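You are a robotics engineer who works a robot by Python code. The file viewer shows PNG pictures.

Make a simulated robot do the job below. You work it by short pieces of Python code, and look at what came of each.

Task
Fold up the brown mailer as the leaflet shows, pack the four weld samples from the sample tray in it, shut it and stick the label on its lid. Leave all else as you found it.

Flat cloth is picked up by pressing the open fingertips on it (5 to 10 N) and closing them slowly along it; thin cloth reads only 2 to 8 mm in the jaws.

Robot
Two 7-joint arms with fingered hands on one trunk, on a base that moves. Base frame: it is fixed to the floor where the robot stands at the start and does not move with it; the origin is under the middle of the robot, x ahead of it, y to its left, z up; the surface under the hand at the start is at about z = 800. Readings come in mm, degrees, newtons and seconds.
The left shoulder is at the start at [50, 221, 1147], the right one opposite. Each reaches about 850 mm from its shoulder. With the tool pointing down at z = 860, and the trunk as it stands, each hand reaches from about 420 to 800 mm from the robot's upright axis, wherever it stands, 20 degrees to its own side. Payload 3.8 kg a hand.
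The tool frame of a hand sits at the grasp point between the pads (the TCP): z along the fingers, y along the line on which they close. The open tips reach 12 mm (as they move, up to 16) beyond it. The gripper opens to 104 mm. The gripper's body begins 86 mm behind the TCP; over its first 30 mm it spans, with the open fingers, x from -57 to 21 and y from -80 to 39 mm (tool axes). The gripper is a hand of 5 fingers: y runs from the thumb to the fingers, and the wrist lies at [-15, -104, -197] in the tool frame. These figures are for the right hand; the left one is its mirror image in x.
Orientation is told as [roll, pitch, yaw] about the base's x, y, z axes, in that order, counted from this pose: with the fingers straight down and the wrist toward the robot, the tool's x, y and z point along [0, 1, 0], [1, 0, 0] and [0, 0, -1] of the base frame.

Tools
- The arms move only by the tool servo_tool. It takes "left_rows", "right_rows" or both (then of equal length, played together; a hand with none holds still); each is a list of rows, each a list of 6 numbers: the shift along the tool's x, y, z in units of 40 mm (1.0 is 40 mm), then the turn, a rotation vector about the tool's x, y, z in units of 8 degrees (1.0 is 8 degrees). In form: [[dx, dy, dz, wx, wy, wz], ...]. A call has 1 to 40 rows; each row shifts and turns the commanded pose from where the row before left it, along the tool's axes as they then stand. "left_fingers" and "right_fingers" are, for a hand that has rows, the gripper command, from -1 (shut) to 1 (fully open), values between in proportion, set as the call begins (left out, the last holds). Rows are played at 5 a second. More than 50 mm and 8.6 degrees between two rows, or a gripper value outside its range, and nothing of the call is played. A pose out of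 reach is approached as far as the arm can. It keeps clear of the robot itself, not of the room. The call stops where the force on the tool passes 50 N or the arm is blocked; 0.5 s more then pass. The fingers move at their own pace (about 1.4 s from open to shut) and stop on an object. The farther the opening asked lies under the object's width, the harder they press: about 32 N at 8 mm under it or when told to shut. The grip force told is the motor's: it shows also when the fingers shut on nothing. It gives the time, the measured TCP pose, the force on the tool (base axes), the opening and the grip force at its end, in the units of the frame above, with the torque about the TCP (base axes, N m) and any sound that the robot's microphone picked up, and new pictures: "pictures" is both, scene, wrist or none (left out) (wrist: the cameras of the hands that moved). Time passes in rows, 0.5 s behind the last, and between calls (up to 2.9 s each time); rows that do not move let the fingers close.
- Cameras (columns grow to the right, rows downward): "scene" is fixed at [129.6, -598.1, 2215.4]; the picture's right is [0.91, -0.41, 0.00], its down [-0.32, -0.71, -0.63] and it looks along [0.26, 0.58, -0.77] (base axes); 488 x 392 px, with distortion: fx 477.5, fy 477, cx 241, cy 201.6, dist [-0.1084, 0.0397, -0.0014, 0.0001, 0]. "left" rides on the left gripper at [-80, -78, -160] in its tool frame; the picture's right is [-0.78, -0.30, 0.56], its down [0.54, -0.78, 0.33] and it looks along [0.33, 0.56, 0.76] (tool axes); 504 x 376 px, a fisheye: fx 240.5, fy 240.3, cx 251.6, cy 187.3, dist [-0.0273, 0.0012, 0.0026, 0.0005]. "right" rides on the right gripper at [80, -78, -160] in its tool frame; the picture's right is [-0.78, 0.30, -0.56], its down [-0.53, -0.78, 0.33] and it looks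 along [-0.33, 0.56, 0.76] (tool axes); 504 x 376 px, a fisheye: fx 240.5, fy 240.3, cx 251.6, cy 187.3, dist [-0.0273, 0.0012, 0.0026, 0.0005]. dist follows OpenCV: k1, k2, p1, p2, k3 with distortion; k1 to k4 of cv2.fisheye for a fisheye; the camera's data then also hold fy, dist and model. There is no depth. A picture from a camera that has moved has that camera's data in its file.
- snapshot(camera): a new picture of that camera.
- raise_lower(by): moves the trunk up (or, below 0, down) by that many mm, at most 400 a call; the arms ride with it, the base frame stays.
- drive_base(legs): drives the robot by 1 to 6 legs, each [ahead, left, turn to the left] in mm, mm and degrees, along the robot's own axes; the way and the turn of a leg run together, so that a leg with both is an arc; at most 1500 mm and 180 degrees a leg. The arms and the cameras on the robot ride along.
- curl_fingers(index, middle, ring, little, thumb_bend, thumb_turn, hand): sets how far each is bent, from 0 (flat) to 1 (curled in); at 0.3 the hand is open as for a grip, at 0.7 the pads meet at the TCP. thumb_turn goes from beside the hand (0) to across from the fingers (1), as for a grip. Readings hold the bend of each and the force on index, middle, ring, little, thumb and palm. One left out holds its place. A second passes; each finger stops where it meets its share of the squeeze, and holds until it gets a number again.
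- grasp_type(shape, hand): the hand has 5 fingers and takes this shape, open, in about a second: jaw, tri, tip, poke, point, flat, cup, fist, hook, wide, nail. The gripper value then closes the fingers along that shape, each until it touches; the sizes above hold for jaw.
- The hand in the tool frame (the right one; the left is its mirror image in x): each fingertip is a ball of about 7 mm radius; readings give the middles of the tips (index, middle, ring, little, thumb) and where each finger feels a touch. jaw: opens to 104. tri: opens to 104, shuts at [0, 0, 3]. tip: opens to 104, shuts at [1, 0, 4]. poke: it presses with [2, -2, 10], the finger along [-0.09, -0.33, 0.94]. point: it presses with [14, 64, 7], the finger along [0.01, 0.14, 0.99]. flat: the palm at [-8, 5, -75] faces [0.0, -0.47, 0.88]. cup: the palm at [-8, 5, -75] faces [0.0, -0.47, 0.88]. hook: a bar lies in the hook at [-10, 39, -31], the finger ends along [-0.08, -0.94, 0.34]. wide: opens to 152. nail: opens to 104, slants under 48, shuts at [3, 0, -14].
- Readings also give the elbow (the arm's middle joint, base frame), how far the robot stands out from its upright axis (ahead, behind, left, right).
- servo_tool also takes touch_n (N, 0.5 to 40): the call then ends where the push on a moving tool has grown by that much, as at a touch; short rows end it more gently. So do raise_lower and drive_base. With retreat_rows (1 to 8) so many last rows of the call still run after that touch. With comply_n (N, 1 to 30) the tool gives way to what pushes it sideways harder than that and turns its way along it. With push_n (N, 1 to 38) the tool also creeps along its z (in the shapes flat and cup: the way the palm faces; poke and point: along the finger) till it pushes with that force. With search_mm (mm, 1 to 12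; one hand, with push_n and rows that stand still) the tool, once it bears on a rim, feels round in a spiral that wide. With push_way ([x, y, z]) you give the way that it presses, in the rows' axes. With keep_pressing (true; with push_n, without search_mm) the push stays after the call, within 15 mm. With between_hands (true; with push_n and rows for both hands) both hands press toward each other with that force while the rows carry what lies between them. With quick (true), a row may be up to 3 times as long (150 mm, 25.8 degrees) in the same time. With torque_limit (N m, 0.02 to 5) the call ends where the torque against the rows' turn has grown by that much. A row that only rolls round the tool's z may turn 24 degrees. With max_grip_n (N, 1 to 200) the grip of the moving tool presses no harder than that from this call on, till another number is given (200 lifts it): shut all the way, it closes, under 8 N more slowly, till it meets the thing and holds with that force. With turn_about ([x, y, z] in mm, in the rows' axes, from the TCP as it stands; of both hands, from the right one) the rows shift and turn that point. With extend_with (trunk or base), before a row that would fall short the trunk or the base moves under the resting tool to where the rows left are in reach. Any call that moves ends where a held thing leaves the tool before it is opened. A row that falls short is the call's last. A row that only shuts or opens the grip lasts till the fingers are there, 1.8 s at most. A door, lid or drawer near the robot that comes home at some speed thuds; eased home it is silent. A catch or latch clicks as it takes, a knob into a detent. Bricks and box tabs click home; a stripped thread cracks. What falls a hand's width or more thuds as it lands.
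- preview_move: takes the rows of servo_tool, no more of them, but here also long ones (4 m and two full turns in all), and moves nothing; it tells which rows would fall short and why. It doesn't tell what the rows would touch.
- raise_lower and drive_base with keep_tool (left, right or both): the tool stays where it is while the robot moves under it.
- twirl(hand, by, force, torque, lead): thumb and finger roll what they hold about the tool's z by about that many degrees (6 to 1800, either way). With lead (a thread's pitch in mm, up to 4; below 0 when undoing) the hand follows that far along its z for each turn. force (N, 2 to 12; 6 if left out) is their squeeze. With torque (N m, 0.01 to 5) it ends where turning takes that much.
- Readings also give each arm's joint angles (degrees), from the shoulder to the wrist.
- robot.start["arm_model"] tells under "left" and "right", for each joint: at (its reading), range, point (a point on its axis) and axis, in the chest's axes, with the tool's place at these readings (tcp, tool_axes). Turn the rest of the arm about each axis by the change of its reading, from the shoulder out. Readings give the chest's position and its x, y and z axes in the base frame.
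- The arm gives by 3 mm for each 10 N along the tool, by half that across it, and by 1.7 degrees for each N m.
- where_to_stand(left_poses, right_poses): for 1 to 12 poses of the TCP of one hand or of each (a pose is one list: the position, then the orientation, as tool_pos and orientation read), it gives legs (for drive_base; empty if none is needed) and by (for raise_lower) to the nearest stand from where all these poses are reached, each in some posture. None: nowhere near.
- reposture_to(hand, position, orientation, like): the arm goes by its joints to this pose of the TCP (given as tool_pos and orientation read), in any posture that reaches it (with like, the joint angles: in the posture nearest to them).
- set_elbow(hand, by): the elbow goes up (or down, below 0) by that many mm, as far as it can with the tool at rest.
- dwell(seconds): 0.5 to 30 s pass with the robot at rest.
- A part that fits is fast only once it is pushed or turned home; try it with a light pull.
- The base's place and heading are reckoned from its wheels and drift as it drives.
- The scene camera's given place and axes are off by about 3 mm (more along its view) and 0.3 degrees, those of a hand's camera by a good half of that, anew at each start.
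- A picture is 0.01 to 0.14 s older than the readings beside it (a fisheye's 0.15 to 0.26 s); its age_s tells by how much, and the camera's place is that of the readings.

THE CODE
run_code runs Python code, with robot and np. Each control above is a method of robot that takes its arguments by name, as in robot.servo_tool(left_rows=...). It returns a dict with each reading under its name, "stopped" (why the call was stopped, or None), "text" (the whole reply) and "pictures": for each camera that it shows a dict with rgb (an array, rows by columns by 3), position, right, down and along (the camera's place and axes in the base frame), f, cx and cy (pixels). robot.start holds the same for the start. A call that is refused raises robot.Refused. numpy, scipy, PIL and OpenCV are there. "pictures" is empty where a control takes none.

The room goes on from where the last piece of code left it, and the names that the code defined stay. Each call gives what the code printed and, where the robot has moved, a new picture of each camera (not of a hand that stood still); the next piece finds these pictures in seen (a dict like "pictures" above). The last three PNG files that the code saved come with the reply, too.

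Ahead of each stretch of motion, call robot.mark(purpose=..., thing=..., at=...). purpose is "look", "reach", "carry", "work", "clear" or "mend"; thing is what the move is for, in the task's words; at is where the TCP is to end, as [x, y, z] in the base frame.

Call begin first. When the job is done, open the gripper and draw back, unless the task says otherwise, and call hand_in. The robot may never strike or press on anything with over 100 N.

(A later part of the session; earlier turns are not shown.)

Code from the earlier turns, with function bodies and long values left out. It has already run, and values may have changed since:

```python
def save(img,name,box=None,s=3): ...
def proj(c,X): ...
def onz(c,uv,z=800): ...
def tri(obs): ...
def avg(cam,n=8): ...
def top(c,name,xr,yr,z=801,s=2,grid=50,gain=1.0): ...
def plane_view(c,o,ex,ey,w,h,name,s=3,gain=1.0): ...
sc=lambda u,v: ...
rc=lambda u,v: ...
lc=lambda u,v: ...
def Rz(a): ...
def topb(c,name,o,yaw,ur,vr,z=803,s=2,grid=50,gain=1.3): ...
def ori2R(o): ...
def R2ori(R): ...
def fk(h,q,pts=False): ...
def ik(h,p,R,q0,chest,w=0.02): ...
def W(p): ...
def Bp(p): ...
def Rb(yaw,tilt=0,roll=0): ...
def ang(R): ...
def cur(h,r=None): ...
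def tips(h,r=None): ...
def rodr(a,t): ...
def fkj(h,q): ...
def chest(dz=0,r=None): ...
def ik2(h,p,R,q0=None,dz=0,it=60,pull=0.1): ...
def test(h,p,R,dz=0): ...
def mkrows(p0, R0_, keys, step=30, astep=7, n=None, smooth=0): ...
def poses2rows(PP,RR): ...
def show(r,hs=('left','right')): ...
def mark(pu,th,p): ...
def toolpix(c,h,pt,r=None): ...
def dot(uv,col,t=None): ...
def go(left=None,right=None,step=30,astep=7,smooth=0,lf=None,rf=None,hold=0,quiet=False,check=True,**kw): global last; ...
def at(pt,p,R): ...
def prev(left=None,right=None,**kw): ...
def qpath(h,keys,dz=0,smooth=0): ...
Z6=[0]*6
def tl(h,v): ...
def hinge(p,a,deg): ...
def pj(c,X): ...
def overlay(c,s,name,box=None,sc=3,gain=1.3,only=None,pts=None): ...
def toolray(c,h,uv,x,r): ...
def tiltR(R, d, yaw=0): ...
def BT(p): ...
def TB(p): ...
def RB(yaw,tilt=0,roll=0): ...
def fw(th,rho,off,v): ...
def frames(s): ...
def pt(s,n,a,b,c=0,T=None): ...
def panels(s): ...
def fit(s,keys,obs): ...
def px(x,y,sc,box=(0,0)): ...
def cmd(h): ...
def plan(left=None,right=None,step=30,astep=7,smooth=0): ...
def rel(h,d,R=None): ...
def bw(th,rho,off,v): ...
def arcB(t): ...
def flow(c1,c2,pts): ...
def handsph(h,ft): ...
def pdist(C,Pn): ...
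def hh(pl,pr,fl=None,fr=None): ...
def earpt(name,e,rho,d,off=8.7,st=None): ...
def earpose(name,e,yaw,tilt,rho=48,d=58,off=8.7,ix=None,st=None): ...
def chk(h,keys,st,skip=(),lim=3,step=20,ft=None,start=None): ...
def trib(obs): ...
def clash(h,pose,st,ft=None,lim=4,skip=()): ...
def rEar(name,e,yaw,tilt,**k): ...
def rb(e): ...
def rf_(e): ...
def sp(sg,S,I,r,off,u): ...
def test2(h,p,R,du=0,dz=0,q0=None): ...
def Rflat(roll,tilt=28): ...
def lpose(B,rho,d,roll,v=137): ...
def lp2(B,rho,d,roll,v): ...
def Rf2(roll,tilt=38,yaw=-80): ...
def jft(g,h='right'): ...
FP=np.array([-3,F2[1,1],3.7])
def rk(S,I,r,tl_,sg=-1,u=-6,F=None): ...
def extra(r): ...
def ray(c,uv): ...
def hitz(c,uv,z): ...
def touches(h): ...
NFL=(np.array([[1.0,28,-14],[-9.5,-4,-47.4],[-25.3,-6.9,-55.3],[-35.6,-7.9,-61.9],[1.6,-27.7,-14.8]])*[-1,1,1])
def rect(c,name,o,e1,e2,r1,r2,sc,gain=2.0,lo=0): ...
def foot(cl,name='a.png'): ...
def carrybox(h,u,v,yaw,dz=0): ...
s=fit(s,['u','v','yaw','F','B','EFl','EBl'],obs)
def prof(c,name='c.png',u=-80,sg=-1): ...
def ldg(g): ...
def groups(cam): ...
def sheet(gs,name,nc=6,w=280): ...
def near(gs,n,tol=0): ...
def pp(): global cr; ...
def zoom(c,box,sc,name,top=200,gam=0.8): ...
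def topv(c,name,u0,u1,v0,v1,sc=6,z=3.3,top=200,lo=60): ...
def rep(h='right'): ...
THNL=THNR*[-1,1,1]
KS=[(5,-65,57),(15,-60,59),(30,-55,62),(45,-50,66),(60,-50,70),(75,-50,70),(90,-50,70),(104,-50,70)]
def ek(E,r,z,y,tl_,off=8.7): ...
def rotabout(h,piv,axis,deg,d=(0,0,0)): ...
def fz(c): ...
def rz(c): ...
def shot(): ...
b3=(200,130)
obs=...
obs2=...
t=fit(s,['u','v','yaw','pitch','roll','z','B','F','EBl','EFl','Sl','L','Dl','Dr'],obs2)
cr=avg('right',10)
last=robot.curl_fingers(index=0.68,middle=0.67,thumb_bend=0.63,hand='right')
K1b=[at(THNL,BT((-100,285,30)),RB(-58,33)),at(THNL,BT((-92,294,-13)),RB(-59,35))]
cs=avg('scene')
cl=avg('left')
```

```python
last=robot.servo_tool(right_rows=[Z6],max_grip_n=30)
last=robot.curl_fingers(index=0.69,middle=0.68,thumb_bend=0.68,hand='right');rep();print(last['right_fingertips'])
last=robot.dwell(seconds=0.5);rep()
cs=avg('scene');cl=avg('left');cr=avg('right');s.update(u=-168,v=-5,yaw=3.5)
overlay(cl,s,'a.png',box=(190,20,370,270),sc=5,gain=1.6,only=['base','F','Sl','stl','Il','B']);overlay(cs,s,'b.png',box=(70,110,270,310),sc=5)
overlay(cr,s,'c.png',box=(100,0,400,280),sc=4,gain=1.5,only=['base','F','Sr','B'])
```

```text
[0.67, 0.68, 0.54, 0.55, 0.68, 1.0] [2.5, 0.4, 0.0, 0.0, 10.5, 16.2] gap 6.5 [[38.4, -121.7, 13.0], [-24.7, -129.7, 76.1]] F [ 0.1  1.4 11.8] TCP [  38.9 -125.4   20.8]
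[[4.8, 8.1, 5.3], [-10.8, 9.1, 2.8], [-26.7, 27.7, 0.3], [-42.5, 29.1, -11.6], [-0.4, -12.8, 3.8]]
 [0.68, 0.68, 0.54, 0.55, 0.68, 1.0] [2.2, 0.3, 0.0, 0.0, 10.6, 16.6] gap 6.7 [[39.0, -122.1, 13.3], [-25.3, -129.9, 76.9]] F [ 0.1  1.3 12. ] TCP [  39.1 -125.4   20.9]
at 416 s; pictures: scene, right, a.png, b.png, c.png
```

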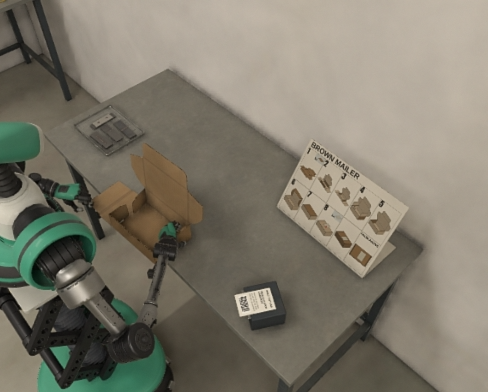

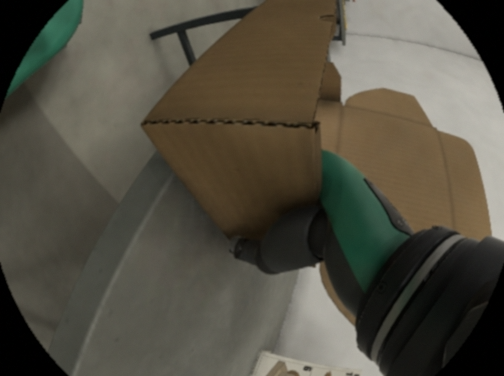

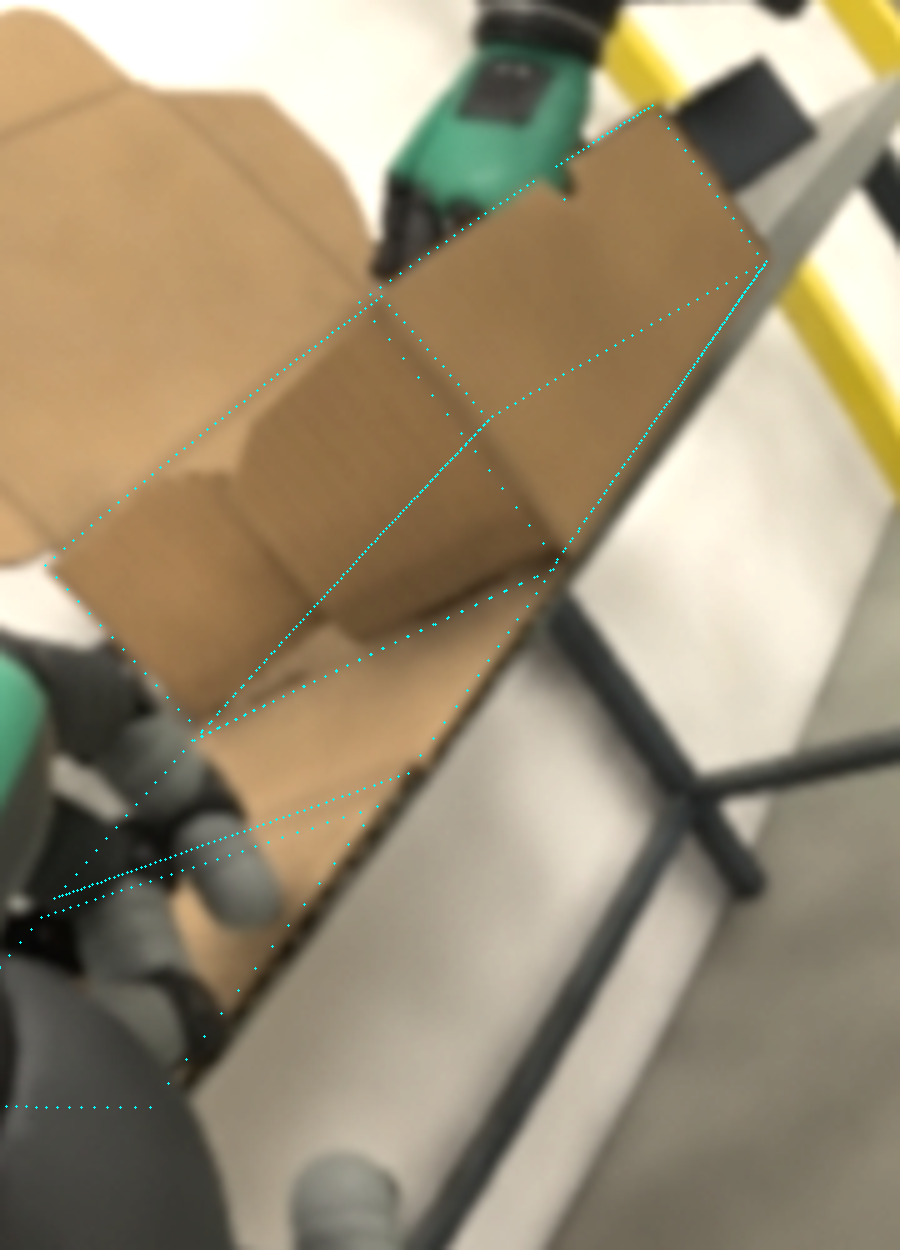

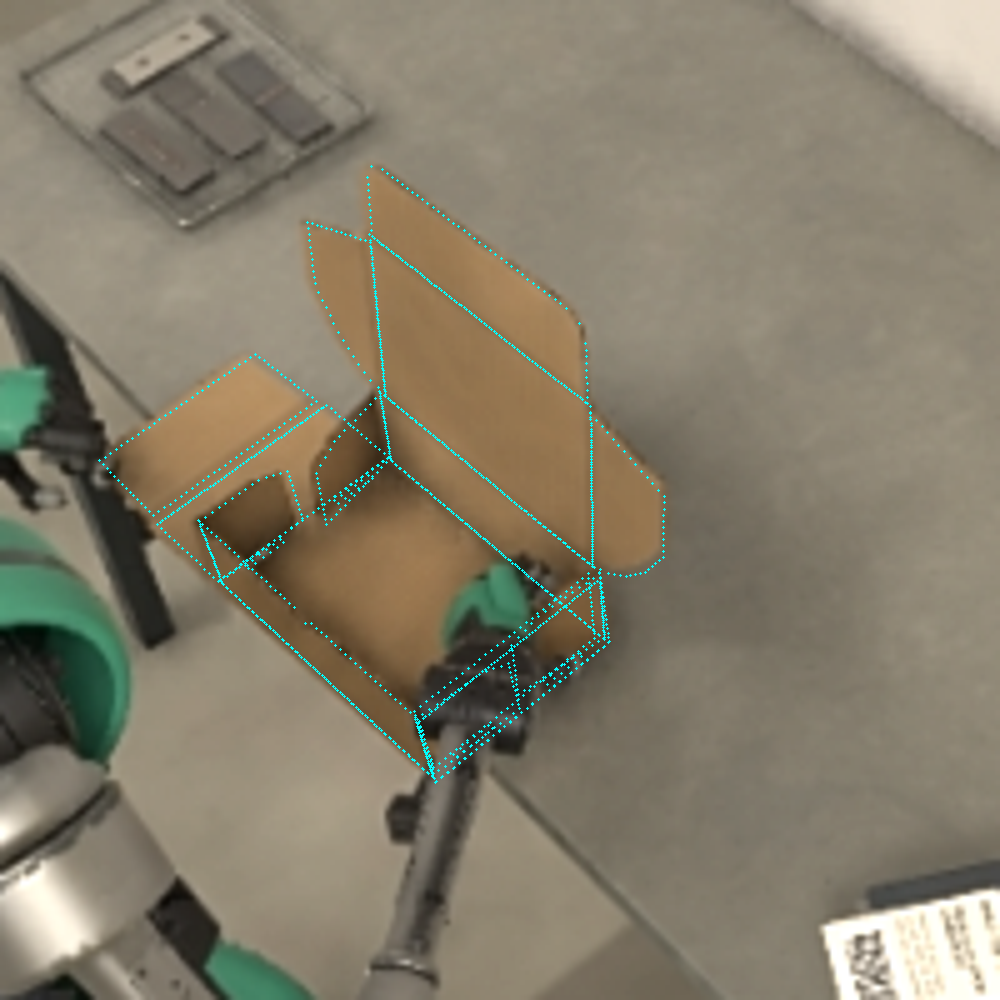

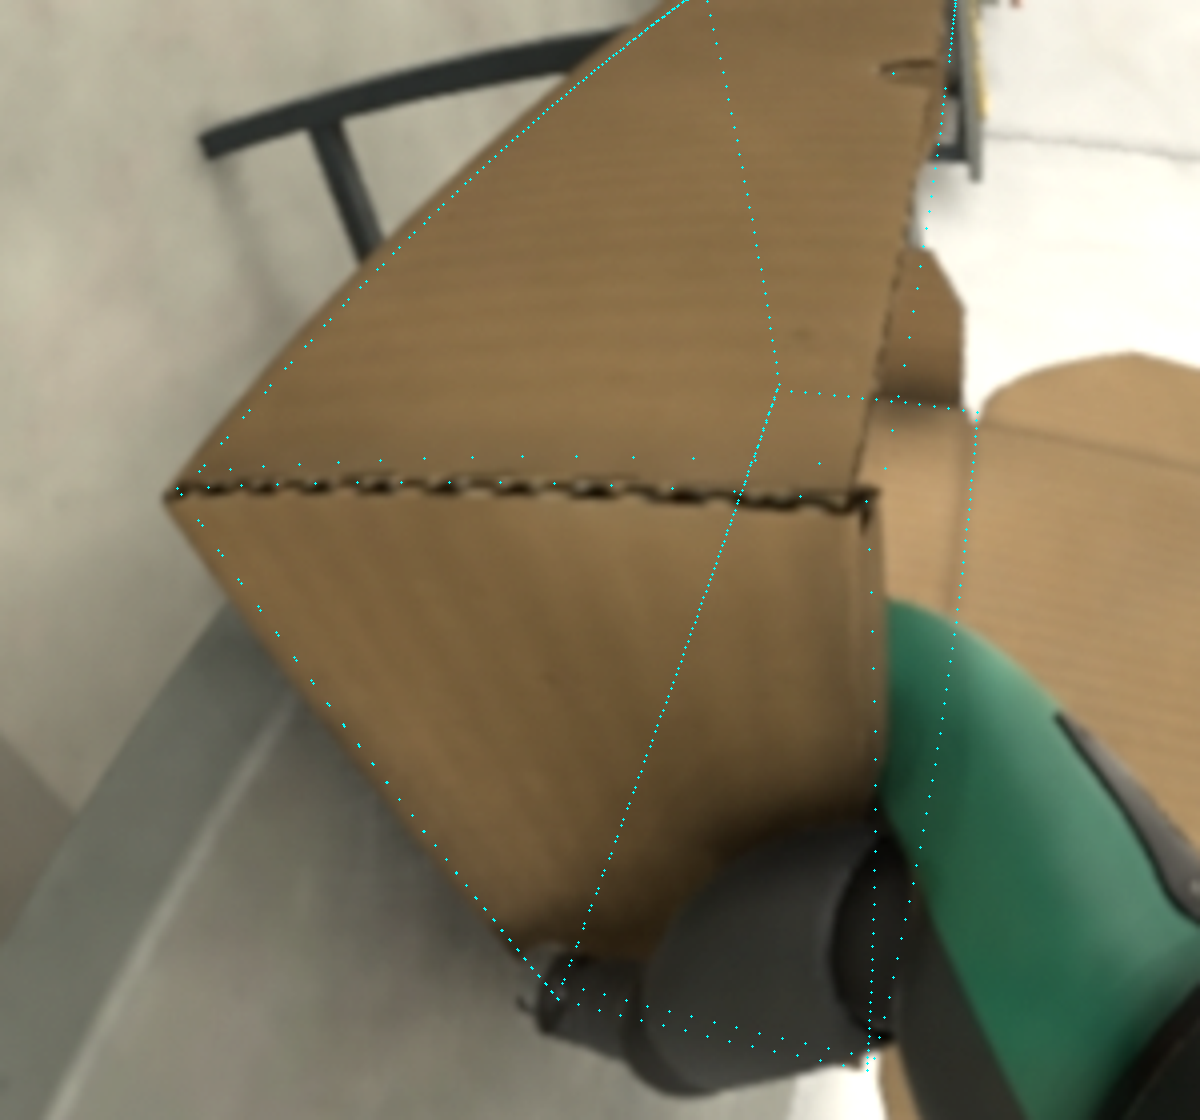

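```python
s.update(u=-168.5,v=-5.5,yaw=3.6)
K2=[at(THNL,BT((-82,287,-14)),RB(-57,35)),at(THNL,BT((-64,268,-13)),RB(-57,35))]
K3=[at(THNL,sp(1,S,0,59,8.7,u),RB(-y,35)) for S,u,y in KS]
mark('work','left side wall of the mailer',K3[-1][0])
go(left=K2+K3[:4],step=14);print(extra(last),touches('left'));rep()
if last['left_finger forces'][4]<1.8:
    go(left=K3[4:],step=16,hold=2);print(extra(last),touches('left'));rep()
cl=avg('left',6);cs=avg('scene',6);s['Sl']=90;s['Il']=20
overlay(cl,s,'a.png',sc=2.5,gain=1.4,only=['base','F','Sl','stl','Il','B']);overlay(cs,s,'b.png',box=(70,110,270,310),sc=5)
```

```text
t 419.1 stopped None
left [-216.8  198.5  102.7] [-62.5  34.9  -0.2] F [-0.7  0.4 -0.1] gap 41.9 ff [0.1, 0.0, 0.1, 0.1, 1.2, 0.0] q [-29, 33, 15, 117, 105, -60, -80]
[] [None, None, None, None, [-49.6, 230.9, 102.8]]
 [0.68, 0.69, 0.54, 0.55, 0.68, 1.0] [2.1, 0.1, 0.0, 0.0, 13.3, 16.4] gap 6.8 [[36.2, -119.8, 13.3], [-24.9, -130.9, 76.0]] F [-0.2 -3.7 12.3] TCP [  37.8 -122.5   20.7]
t 422.0 stopped None
left [-211.5   62.4  149. ] [-66.4  35.1   0.3] F [0.5 1.5 0.6] gap 42.7 ff [0.0, 0.0, 0.0, 0.1, 2.1, 0.0] q [-18, 34, -6, 129, 84, -49, -58]
  ! left_mean force: [-0.8, 2.18, 0.46]
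  ! right_mean force: [0.81, -0.91, 11.67]
[] [None, None, None, None, [-55.4, 90.0, 142.6]]
 [0.68, 0.69, 0.54, 0.55, 0.68, 1.0] [2.5, 0.5, 0.0, 0.1, 11.4, 15.6] gap 6.7 [[37.2, -117.4, 13.6], [48.4, -118.7, 24.7], [-27.1, -129.6, 77.3]] F [ 0.5 -1.1 11.7] TCP [  37.4 -120.8   20.7]
at 422 s; pictures: scene, left, a.png, b.png
```

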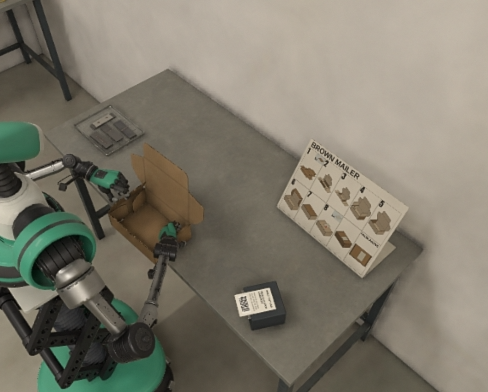

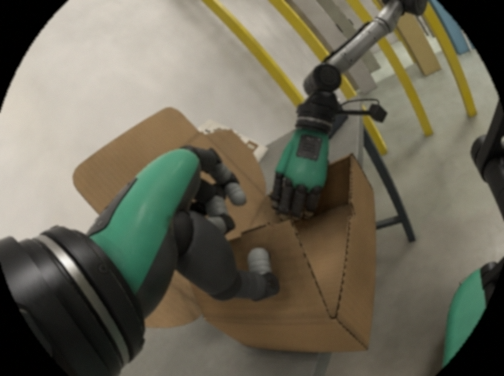

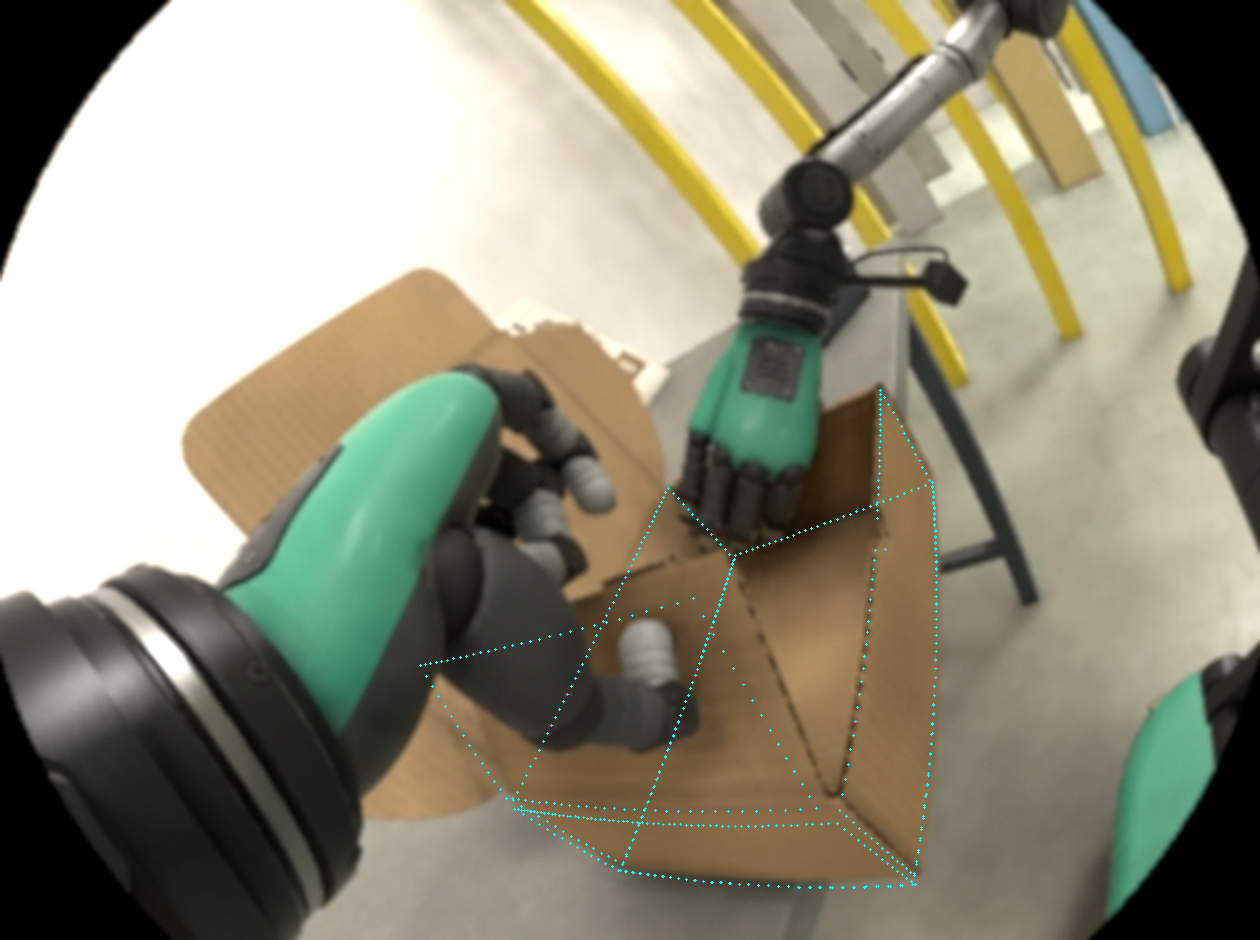

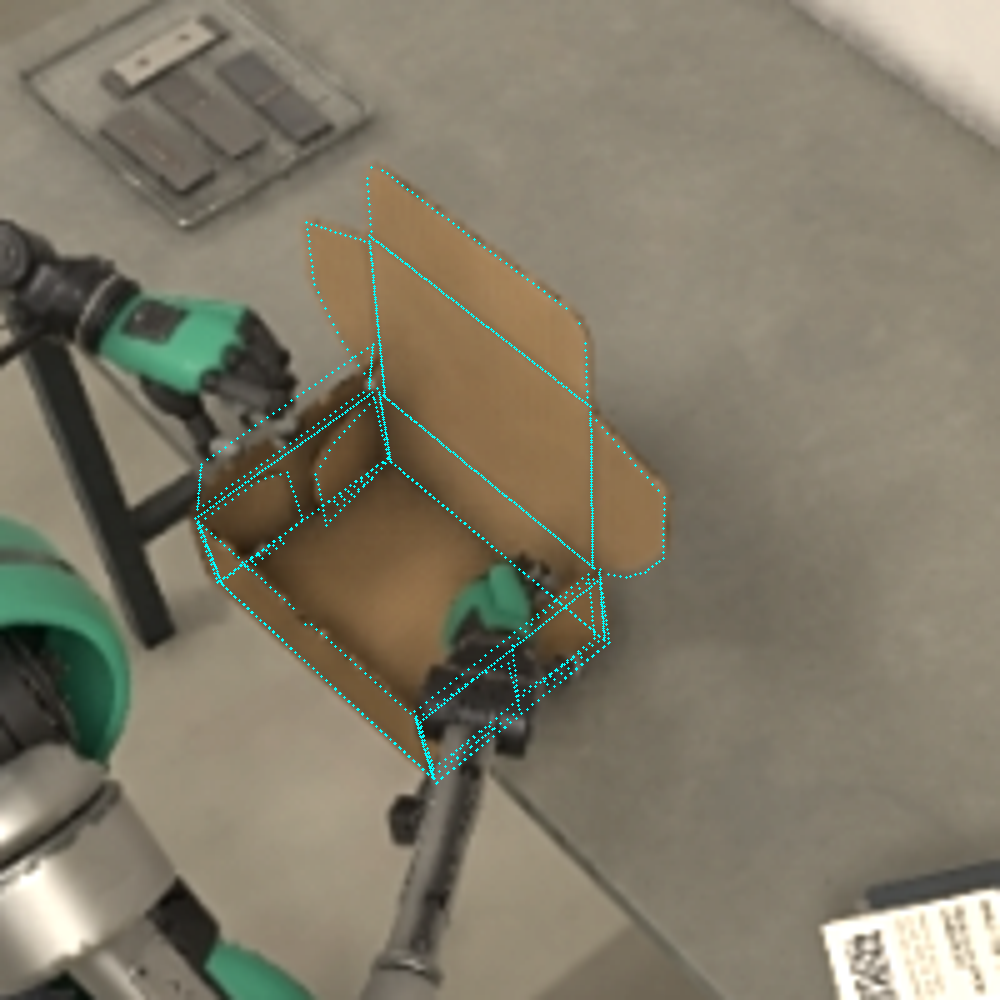

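```python
JL2=jft(0.2,'left')
KB=[at(THNL,sp(1,75,12,57,9,-50),RB(-74,36)),at(THNL,BT((-45,245,120)),RB(-82,37)),at(THNL,BT((-30,300,112)),RB(-88,38))]
for k,(S_,I_) in zip(KB,((75,12),(52,15),(52,15))): print(TB(k[0]).round(),clash('left',k,dict(s,Sl=S_,Il=I_),ft=NFL,lim=8),clash('left',k,dict(s,Sl=S_,Il=I_),ft=jft(1,'left'),lim=8))
RK=[(50,14,53,38),(60,12,54,38),(73,12,55,37),(88,16,56,35),(90,32,56,33),(90,50,56,29),(90,70,55,25),(90,85,54,25),(90,97,54,25),(90,112,55,21),(90,130,56,12)]
for a in RK:
    k=rk(*a,sg=1);print(a,TB(k[0]).round(),clash('left',k,dict(s,Sl=a[0],Il=a[1]),ft=JL2,lim=3),hh(k,cur('right'),fl=JL2))
prev(left=KB+[rk(*a,sg=1) for a in RK],step=20)
```

```text
[-40. 129. 146.] ['Il/m2 -5'] []
[-39. 214. 125.] ['Il/m1 5'] []
[-27. 269. 117.] [] []
(50, 14, 53, 38) [ -9. 243.  91.] ['Il/i2 -10'] ('m2', 'r1', 268)
(60, 12, 54, 38) [ -9. 225. 105.] ['Il/r2 -8'] ('m2', 'r1', 255)
(73, 12, 55, 37) [ -9. 195. 118.] ['Il/m2 -9'] ('mt', 'r1', 231)
(88, 16, 56, 35) [ -9. 155. 125.] ['Il/m2 -2'] ('mt', 'r1', 195)
(90, 32, 56, 33) [ -9. 134. 122.] ['Il/mt -0'] ('mt', 'r1', 174)
(90, 50, 56, 29) [ -9. 119. 114.] ['Il/mt -0'] ('rt', 'r1', 155)
(90, 70, 55, 25) [ -9. 107. 100.] ['Il/mt -0'] ('m2', 'r1', 135)
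(90, 85, 54, 25) [ -9. 102.  86.] ['Sl/tt 2', 'Il/mt -0'] ('m2', 'r1', 125)
(90, 97, 54, 25) [ -9. 100.  74.] ['EFl/tt 3', 'Sl/tt 0', 'Il/mt -0'] ('m2', 'r1', 118)
(90, 112, 55, 21) [ -9. 100.  61.] ['Sl/tt 2', 'Il/mt -0'] ('m2', 'r1', 113)
(90, 130, 56, 12) [ -9. 106.  49.] ['Il/mt -0'] ('m2', 'r1', 112)
24 rows: every row is in reach
at 422 s; pictures: scene
```

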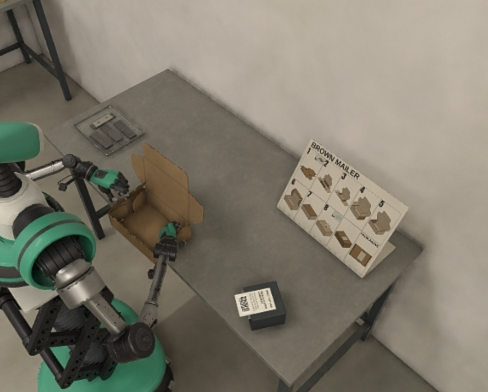

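```python
KB=[at(THNL,sp(1,75,12,61,9,-52),RB(-74,36)),at(THNL,BT((-45,245,124)),RB(-82,37)),at(THNL,BT((-22,325,100)),RB(-89,38))]
mark('reach','left inner wall of the mailer',rk(*RK[0],sg=1)[0])
go(left=KB,step=28,smooth=1)
last=robot.grasp_type(shape='jaw',hand='left');print(extra(last),np.round([TB(x) for x in tips('left')]))
cl=avg('left',6);cs=avg('scene',6);s.update(Sl=52,Il=14)
overlay(cl,s,'a.png',sc=2.5,gain=1.4,only=['base','F','Sl','stl','Il','B']);overlay(cs,s,'b.png',box=(70,110,270,310),sc=5)
```

```text
t 424.4 stopped None
left [-204.4  287.4  104.4] [-85.5  38.1   0. ] F [ 0.8  0.5 -0.2] gap 42.4 ff [0.0, 0.0, 0.0, 0.0, 0.1, 0.0] q [-7, 44, 9, 87, 120, -92, -96]
[] [[-23. 247. 138.]
 [ -5. 249. 135.]
 [ 10. 250. 137.]
 [ 26. 266. 145.]
 [-19. 339.  67.]]
at 426 s; pictures: scene, left, a.png, b.png
```

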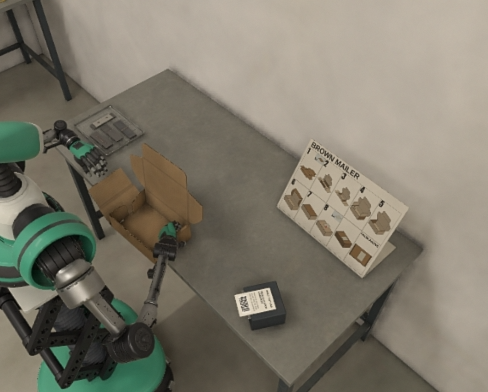

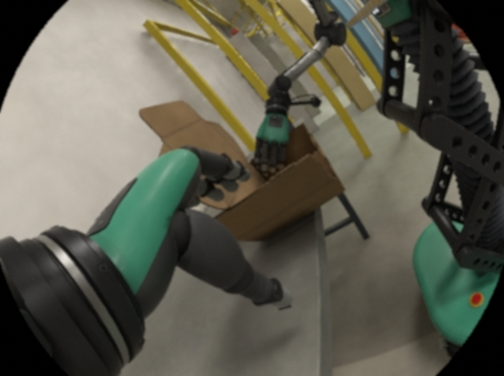

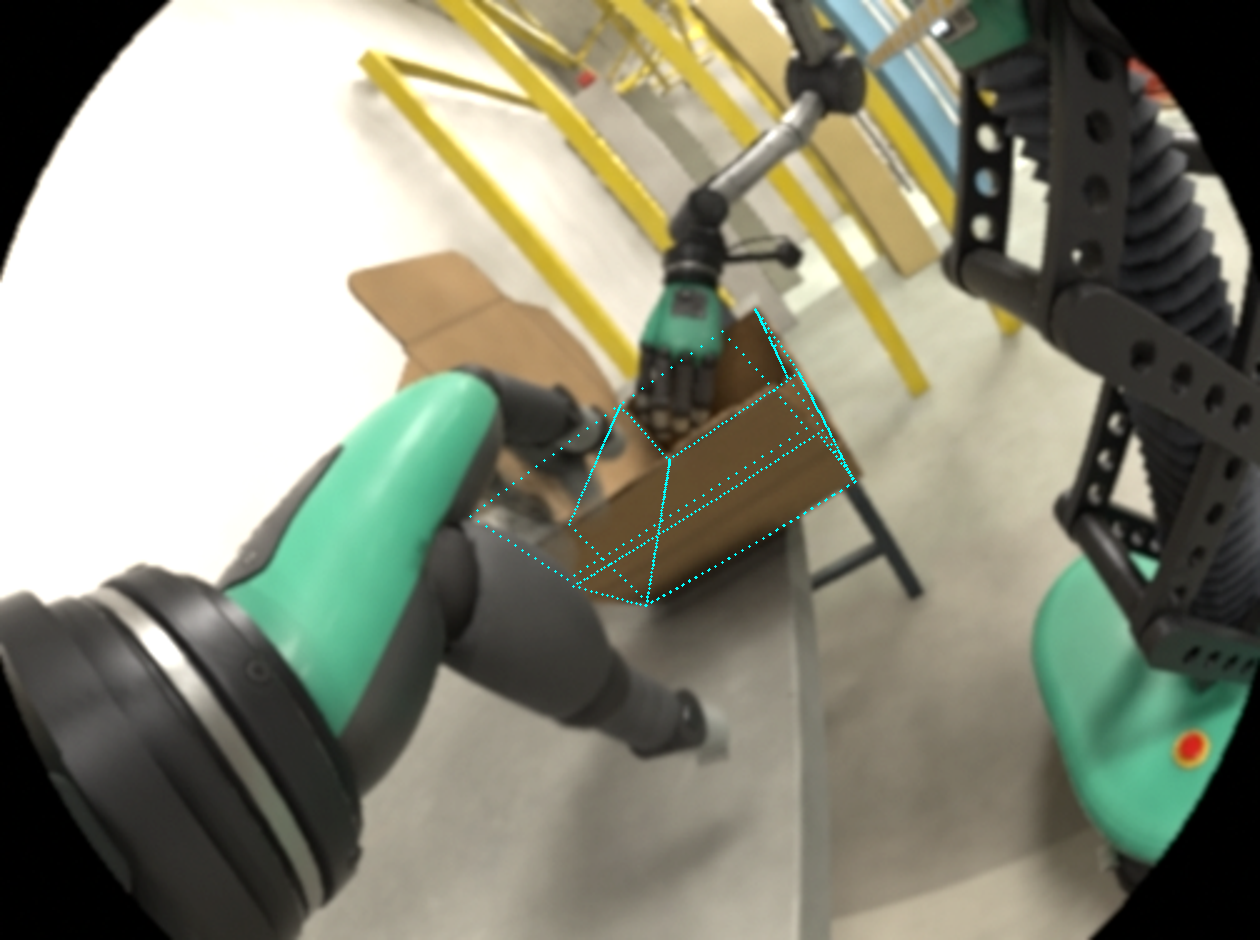

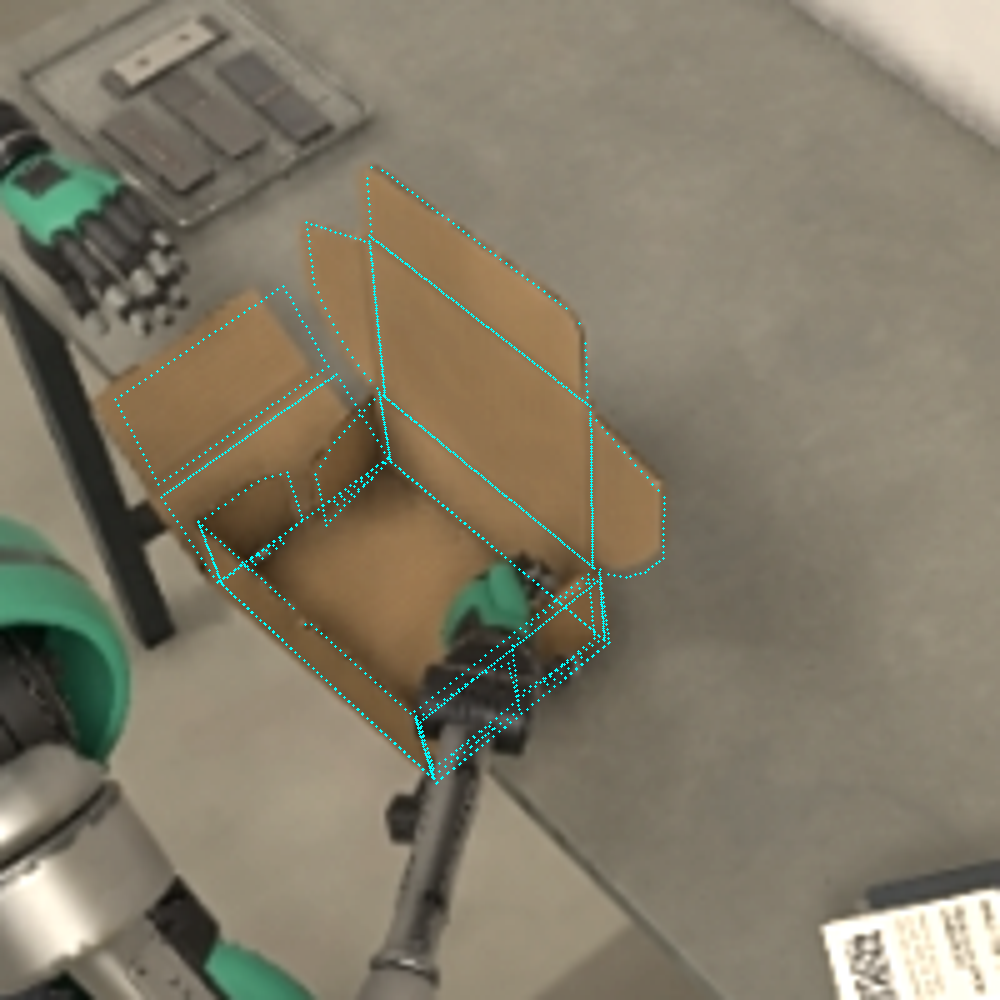

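```python
s.update(Sl=44,Il=10)
kp=at(FP*[-1,1,1],sp(1,44,10,53,34,-6),RB(-90,38))
RK=[(46,10,53,38),(60,12,54,38),(73,12,55,37),(88,16,56,35),(90,32,56,33),(90,50,56,29),(90,70,55,25),(90,85,54,25),(90,97,54,25),(90,112,55,21),(90,130,56,12)]
print(clash('left',kp,s,ft=JL2,lim=20),TB(kp[0]))
mark('work','left inner wall of the mailer',rk(*RK[-1],sg=1)[0])
go(left=[kp+(12,)]+[rk(*a,sg=1) for a in RK[:8]],step=16,lf=0.2,hold=1);rep('left');rep()
cl=avg('left',6);cs=avg('scene',6);s.update(Sl=90,Il=85)
overlay(cl,s,'a.png',sc=2.5,gain=1.4,only=['base','F','Sl','stl','Il','B']);overlay(cs,s,'b.png',box=(70,110,270,310),sc=5)
```

```text
['Il/mm 7'] [ -9.         277.33285031  64.2716543 ]
t 430.0 stopped None
left [-185.1   97.2   83.6] [-86.7  25.4   0.1] F [0.3 1.4 1.3] gap 64.6 ff [0.1, 1.9, 0.1, 0.1, 0.0, 0.1] q [3, 37, -15, 107, 94, -69, -73]
 [0.45, 0.46, 0.46, 0.46, 0.45, 0.99] [0.1, 1.9, 0.1, 0.1, 0.0, 0.1] gap 64.6 [[-0.5, 64.5, 89.7]] F [0.3 1.4 1.3] TCP [-10.1 103.5  83.6]
 [0.68, 0.68, 0.54, 0.55, 0.68, 1.0] [2.2, 0.5, 0.0, 0.0, 10.2, 15.5] gap 6.7 [[36.5, -117.3, 12.9], [48.8, -118.6, 24.9], [-26.1, -128.3, 76.9]] F [ 0.9  1.  11.6] TCP [  37.4 -120.3   20.8]
at 430 s; pictures: scene, left, a.png, b.png
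```

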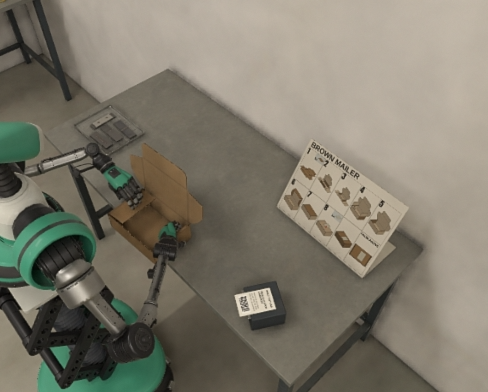

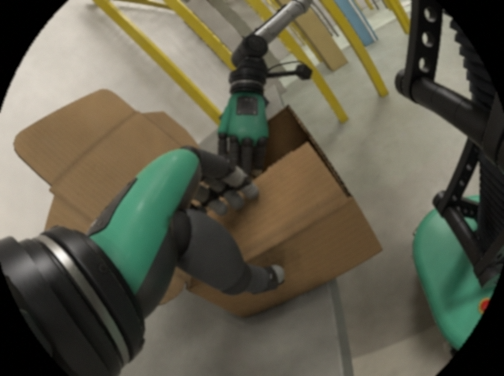

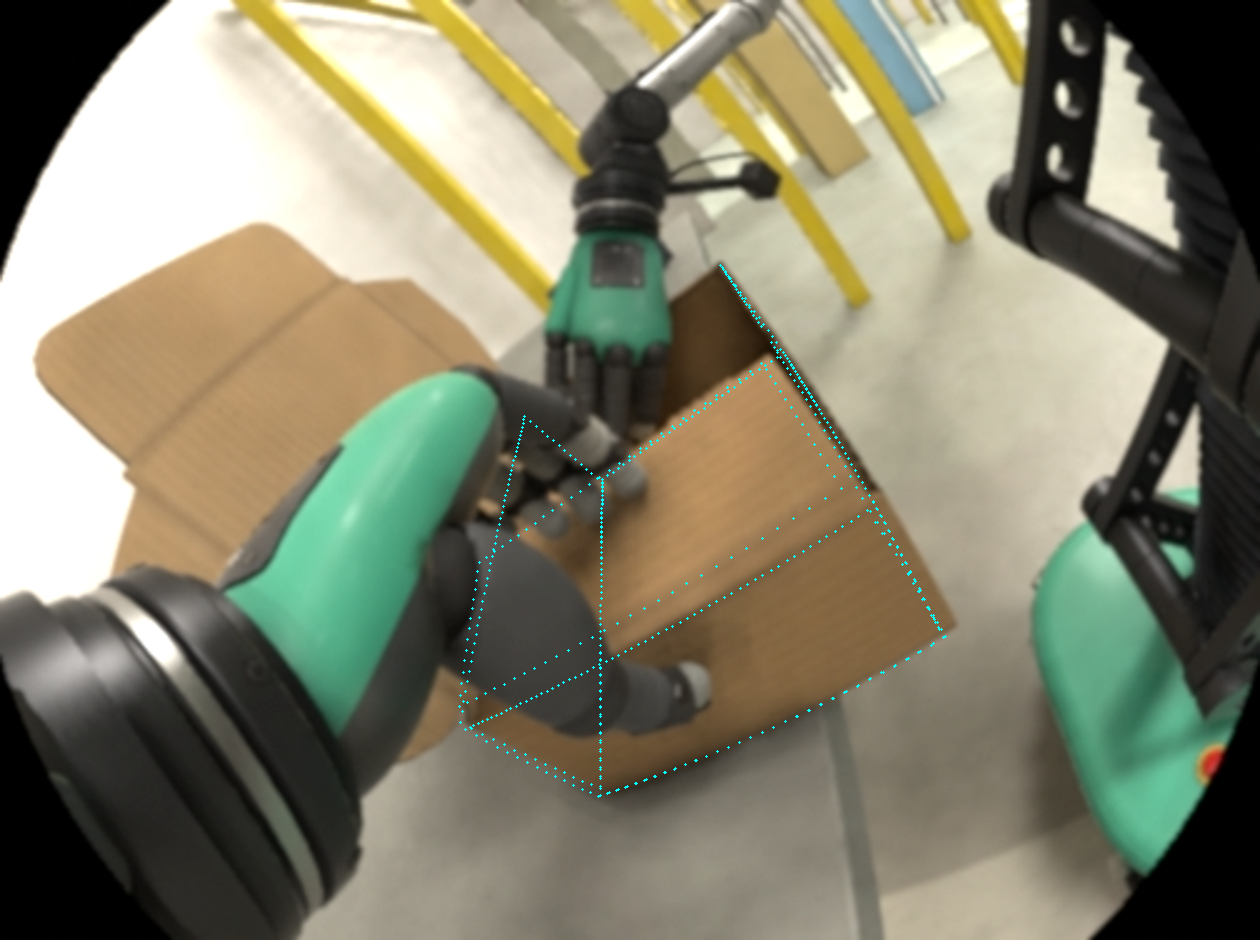

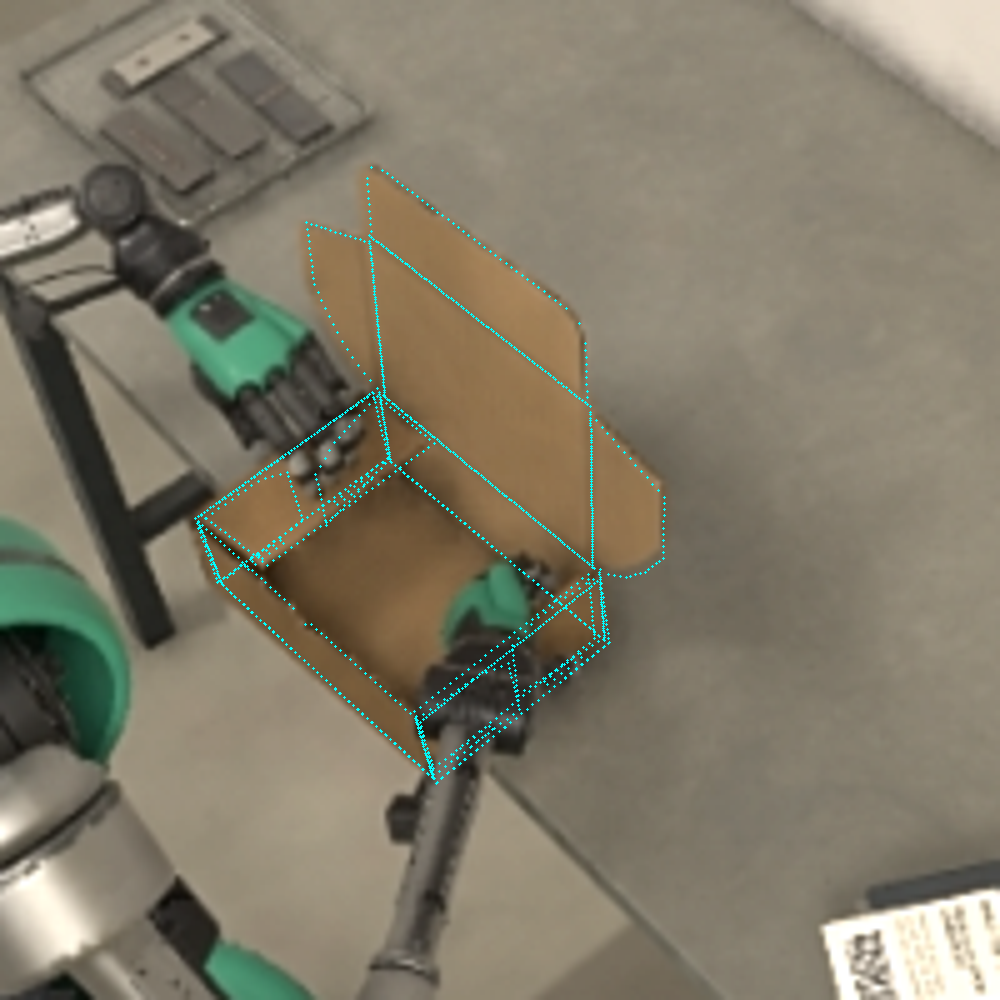

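```python
RF=RB(-88,-1,42)
KF=[(BT((14,117,44)),RB(-89,5,20)),(BT((37,122,36)),RF)]
for k,I_ in zip(KF,(140,148)): print(clash('left',k,dict(s,Sl=90,Il=I_),ft=JL2,lim=6),np.round([TB(k[0]+k[1]@x) for x in JL2]).tolist(),hh(k,cur('right'),fl=JL2));test2('left',*k)
prev(left=[rk(*a,sg=1) for a in RK[8:]]+KF,step=12)
print(ang(cur('right')[1]),TB(cur('right')[0]))
```

```text
['Il/it -5'] [[10.0, 78.0, 42.0], [26.0, 79.0, 47.0], [41.0, 79.0, 57.0], [49.0, 82.0, 77.0], [14.0, 156.0, 38.0]] ('m1', 'r1', 116)
left [-162.  112.   44.] [-85.4   5.   20. ] du 0 dz 0 err 0 [ -4.  32. -16. 117.  57. -61. -69.] elbow [-522.  369.  202.] wrist [-225.  228.  225.] d378
['EFl/palm 3', 'Sl/palm 2', 'stl/palm -4', 'Il/it -8'] [[36.0, 84.0, 29.0], [49.0, 84.0, 40.0], [59.0, 83.0, 54.0], [59.0, 84.0, 76.0], [37.0, 161.0, 35.0]] ('m1', 'r1', 113)
left [-139.  119.   36.] [-84.4  -1.   42. ] du 0 dz 0 err 0 [ -5.  43. -29. 120.  34. -35. -59.] elbow [-526.  411.  231.] wrist [-269.  208.  194.] d364
10 rows: every row is in reach
[ 89.4  -2.3 -41.7] [  37.3696341  -120.34805751   20.8       ]
at 430 s; pictures: scene
```

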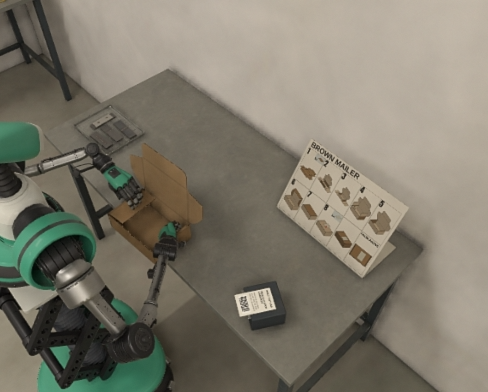

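```python
go(left=[rk(*a,sg=1) for a in RK[8:]],step=10,touch_n=6);rep('left');rep()
cl=avg('left',6);cs=avg('scene',6);s.update(Sl=90,Il=130)
overlay(cl,s,'a.png',box=(150,60,450,340),sc=4,gain=1.5,only=['base','F','Sl','stl','Il','B']);overlay(cs,s,'b.png',box=(90,170,170,250),sc=12)
```

```text
t 431.9 stopped None
left [-184.7  100.8   49.8] [-86.4  11.7   0.1] F [ 0.6 -0.4  1.3] gap 63.9 ff [0.6, 1.0, 0.0, 0.0, 0.1, 0.0] q [7, 38, -23, 108, 79, -69, -63]
 [0.45, 0.46, 0.46, 0.46, 0.45, 0.99] [0.6, 1.0, 0.0, 0.0, 0.1, 0.0] gap 63.9 [[-16.1, 72.5, 49.3], [1.1, 71.9, 48.5]] F [ 0.6 -0.4  1.3] TCP [ -9.5 107.2  49.8]
 [0.68, 0.68, 0.54, 0.55, 0.68, 1.0] [2.4, 0.7, 0.1, 0.1, 10.0, 15.2] gap 6.6 [[36.7, -117.3, 13.9], [48.3, -117.5, 25.4], [-27.0, -128.3, 76.9]] F [ 0.8  1.1 12.3] TCP [  37.3 -120.4   20.8]
at 432 s; pictures: scene, left, a.png, b.png
```

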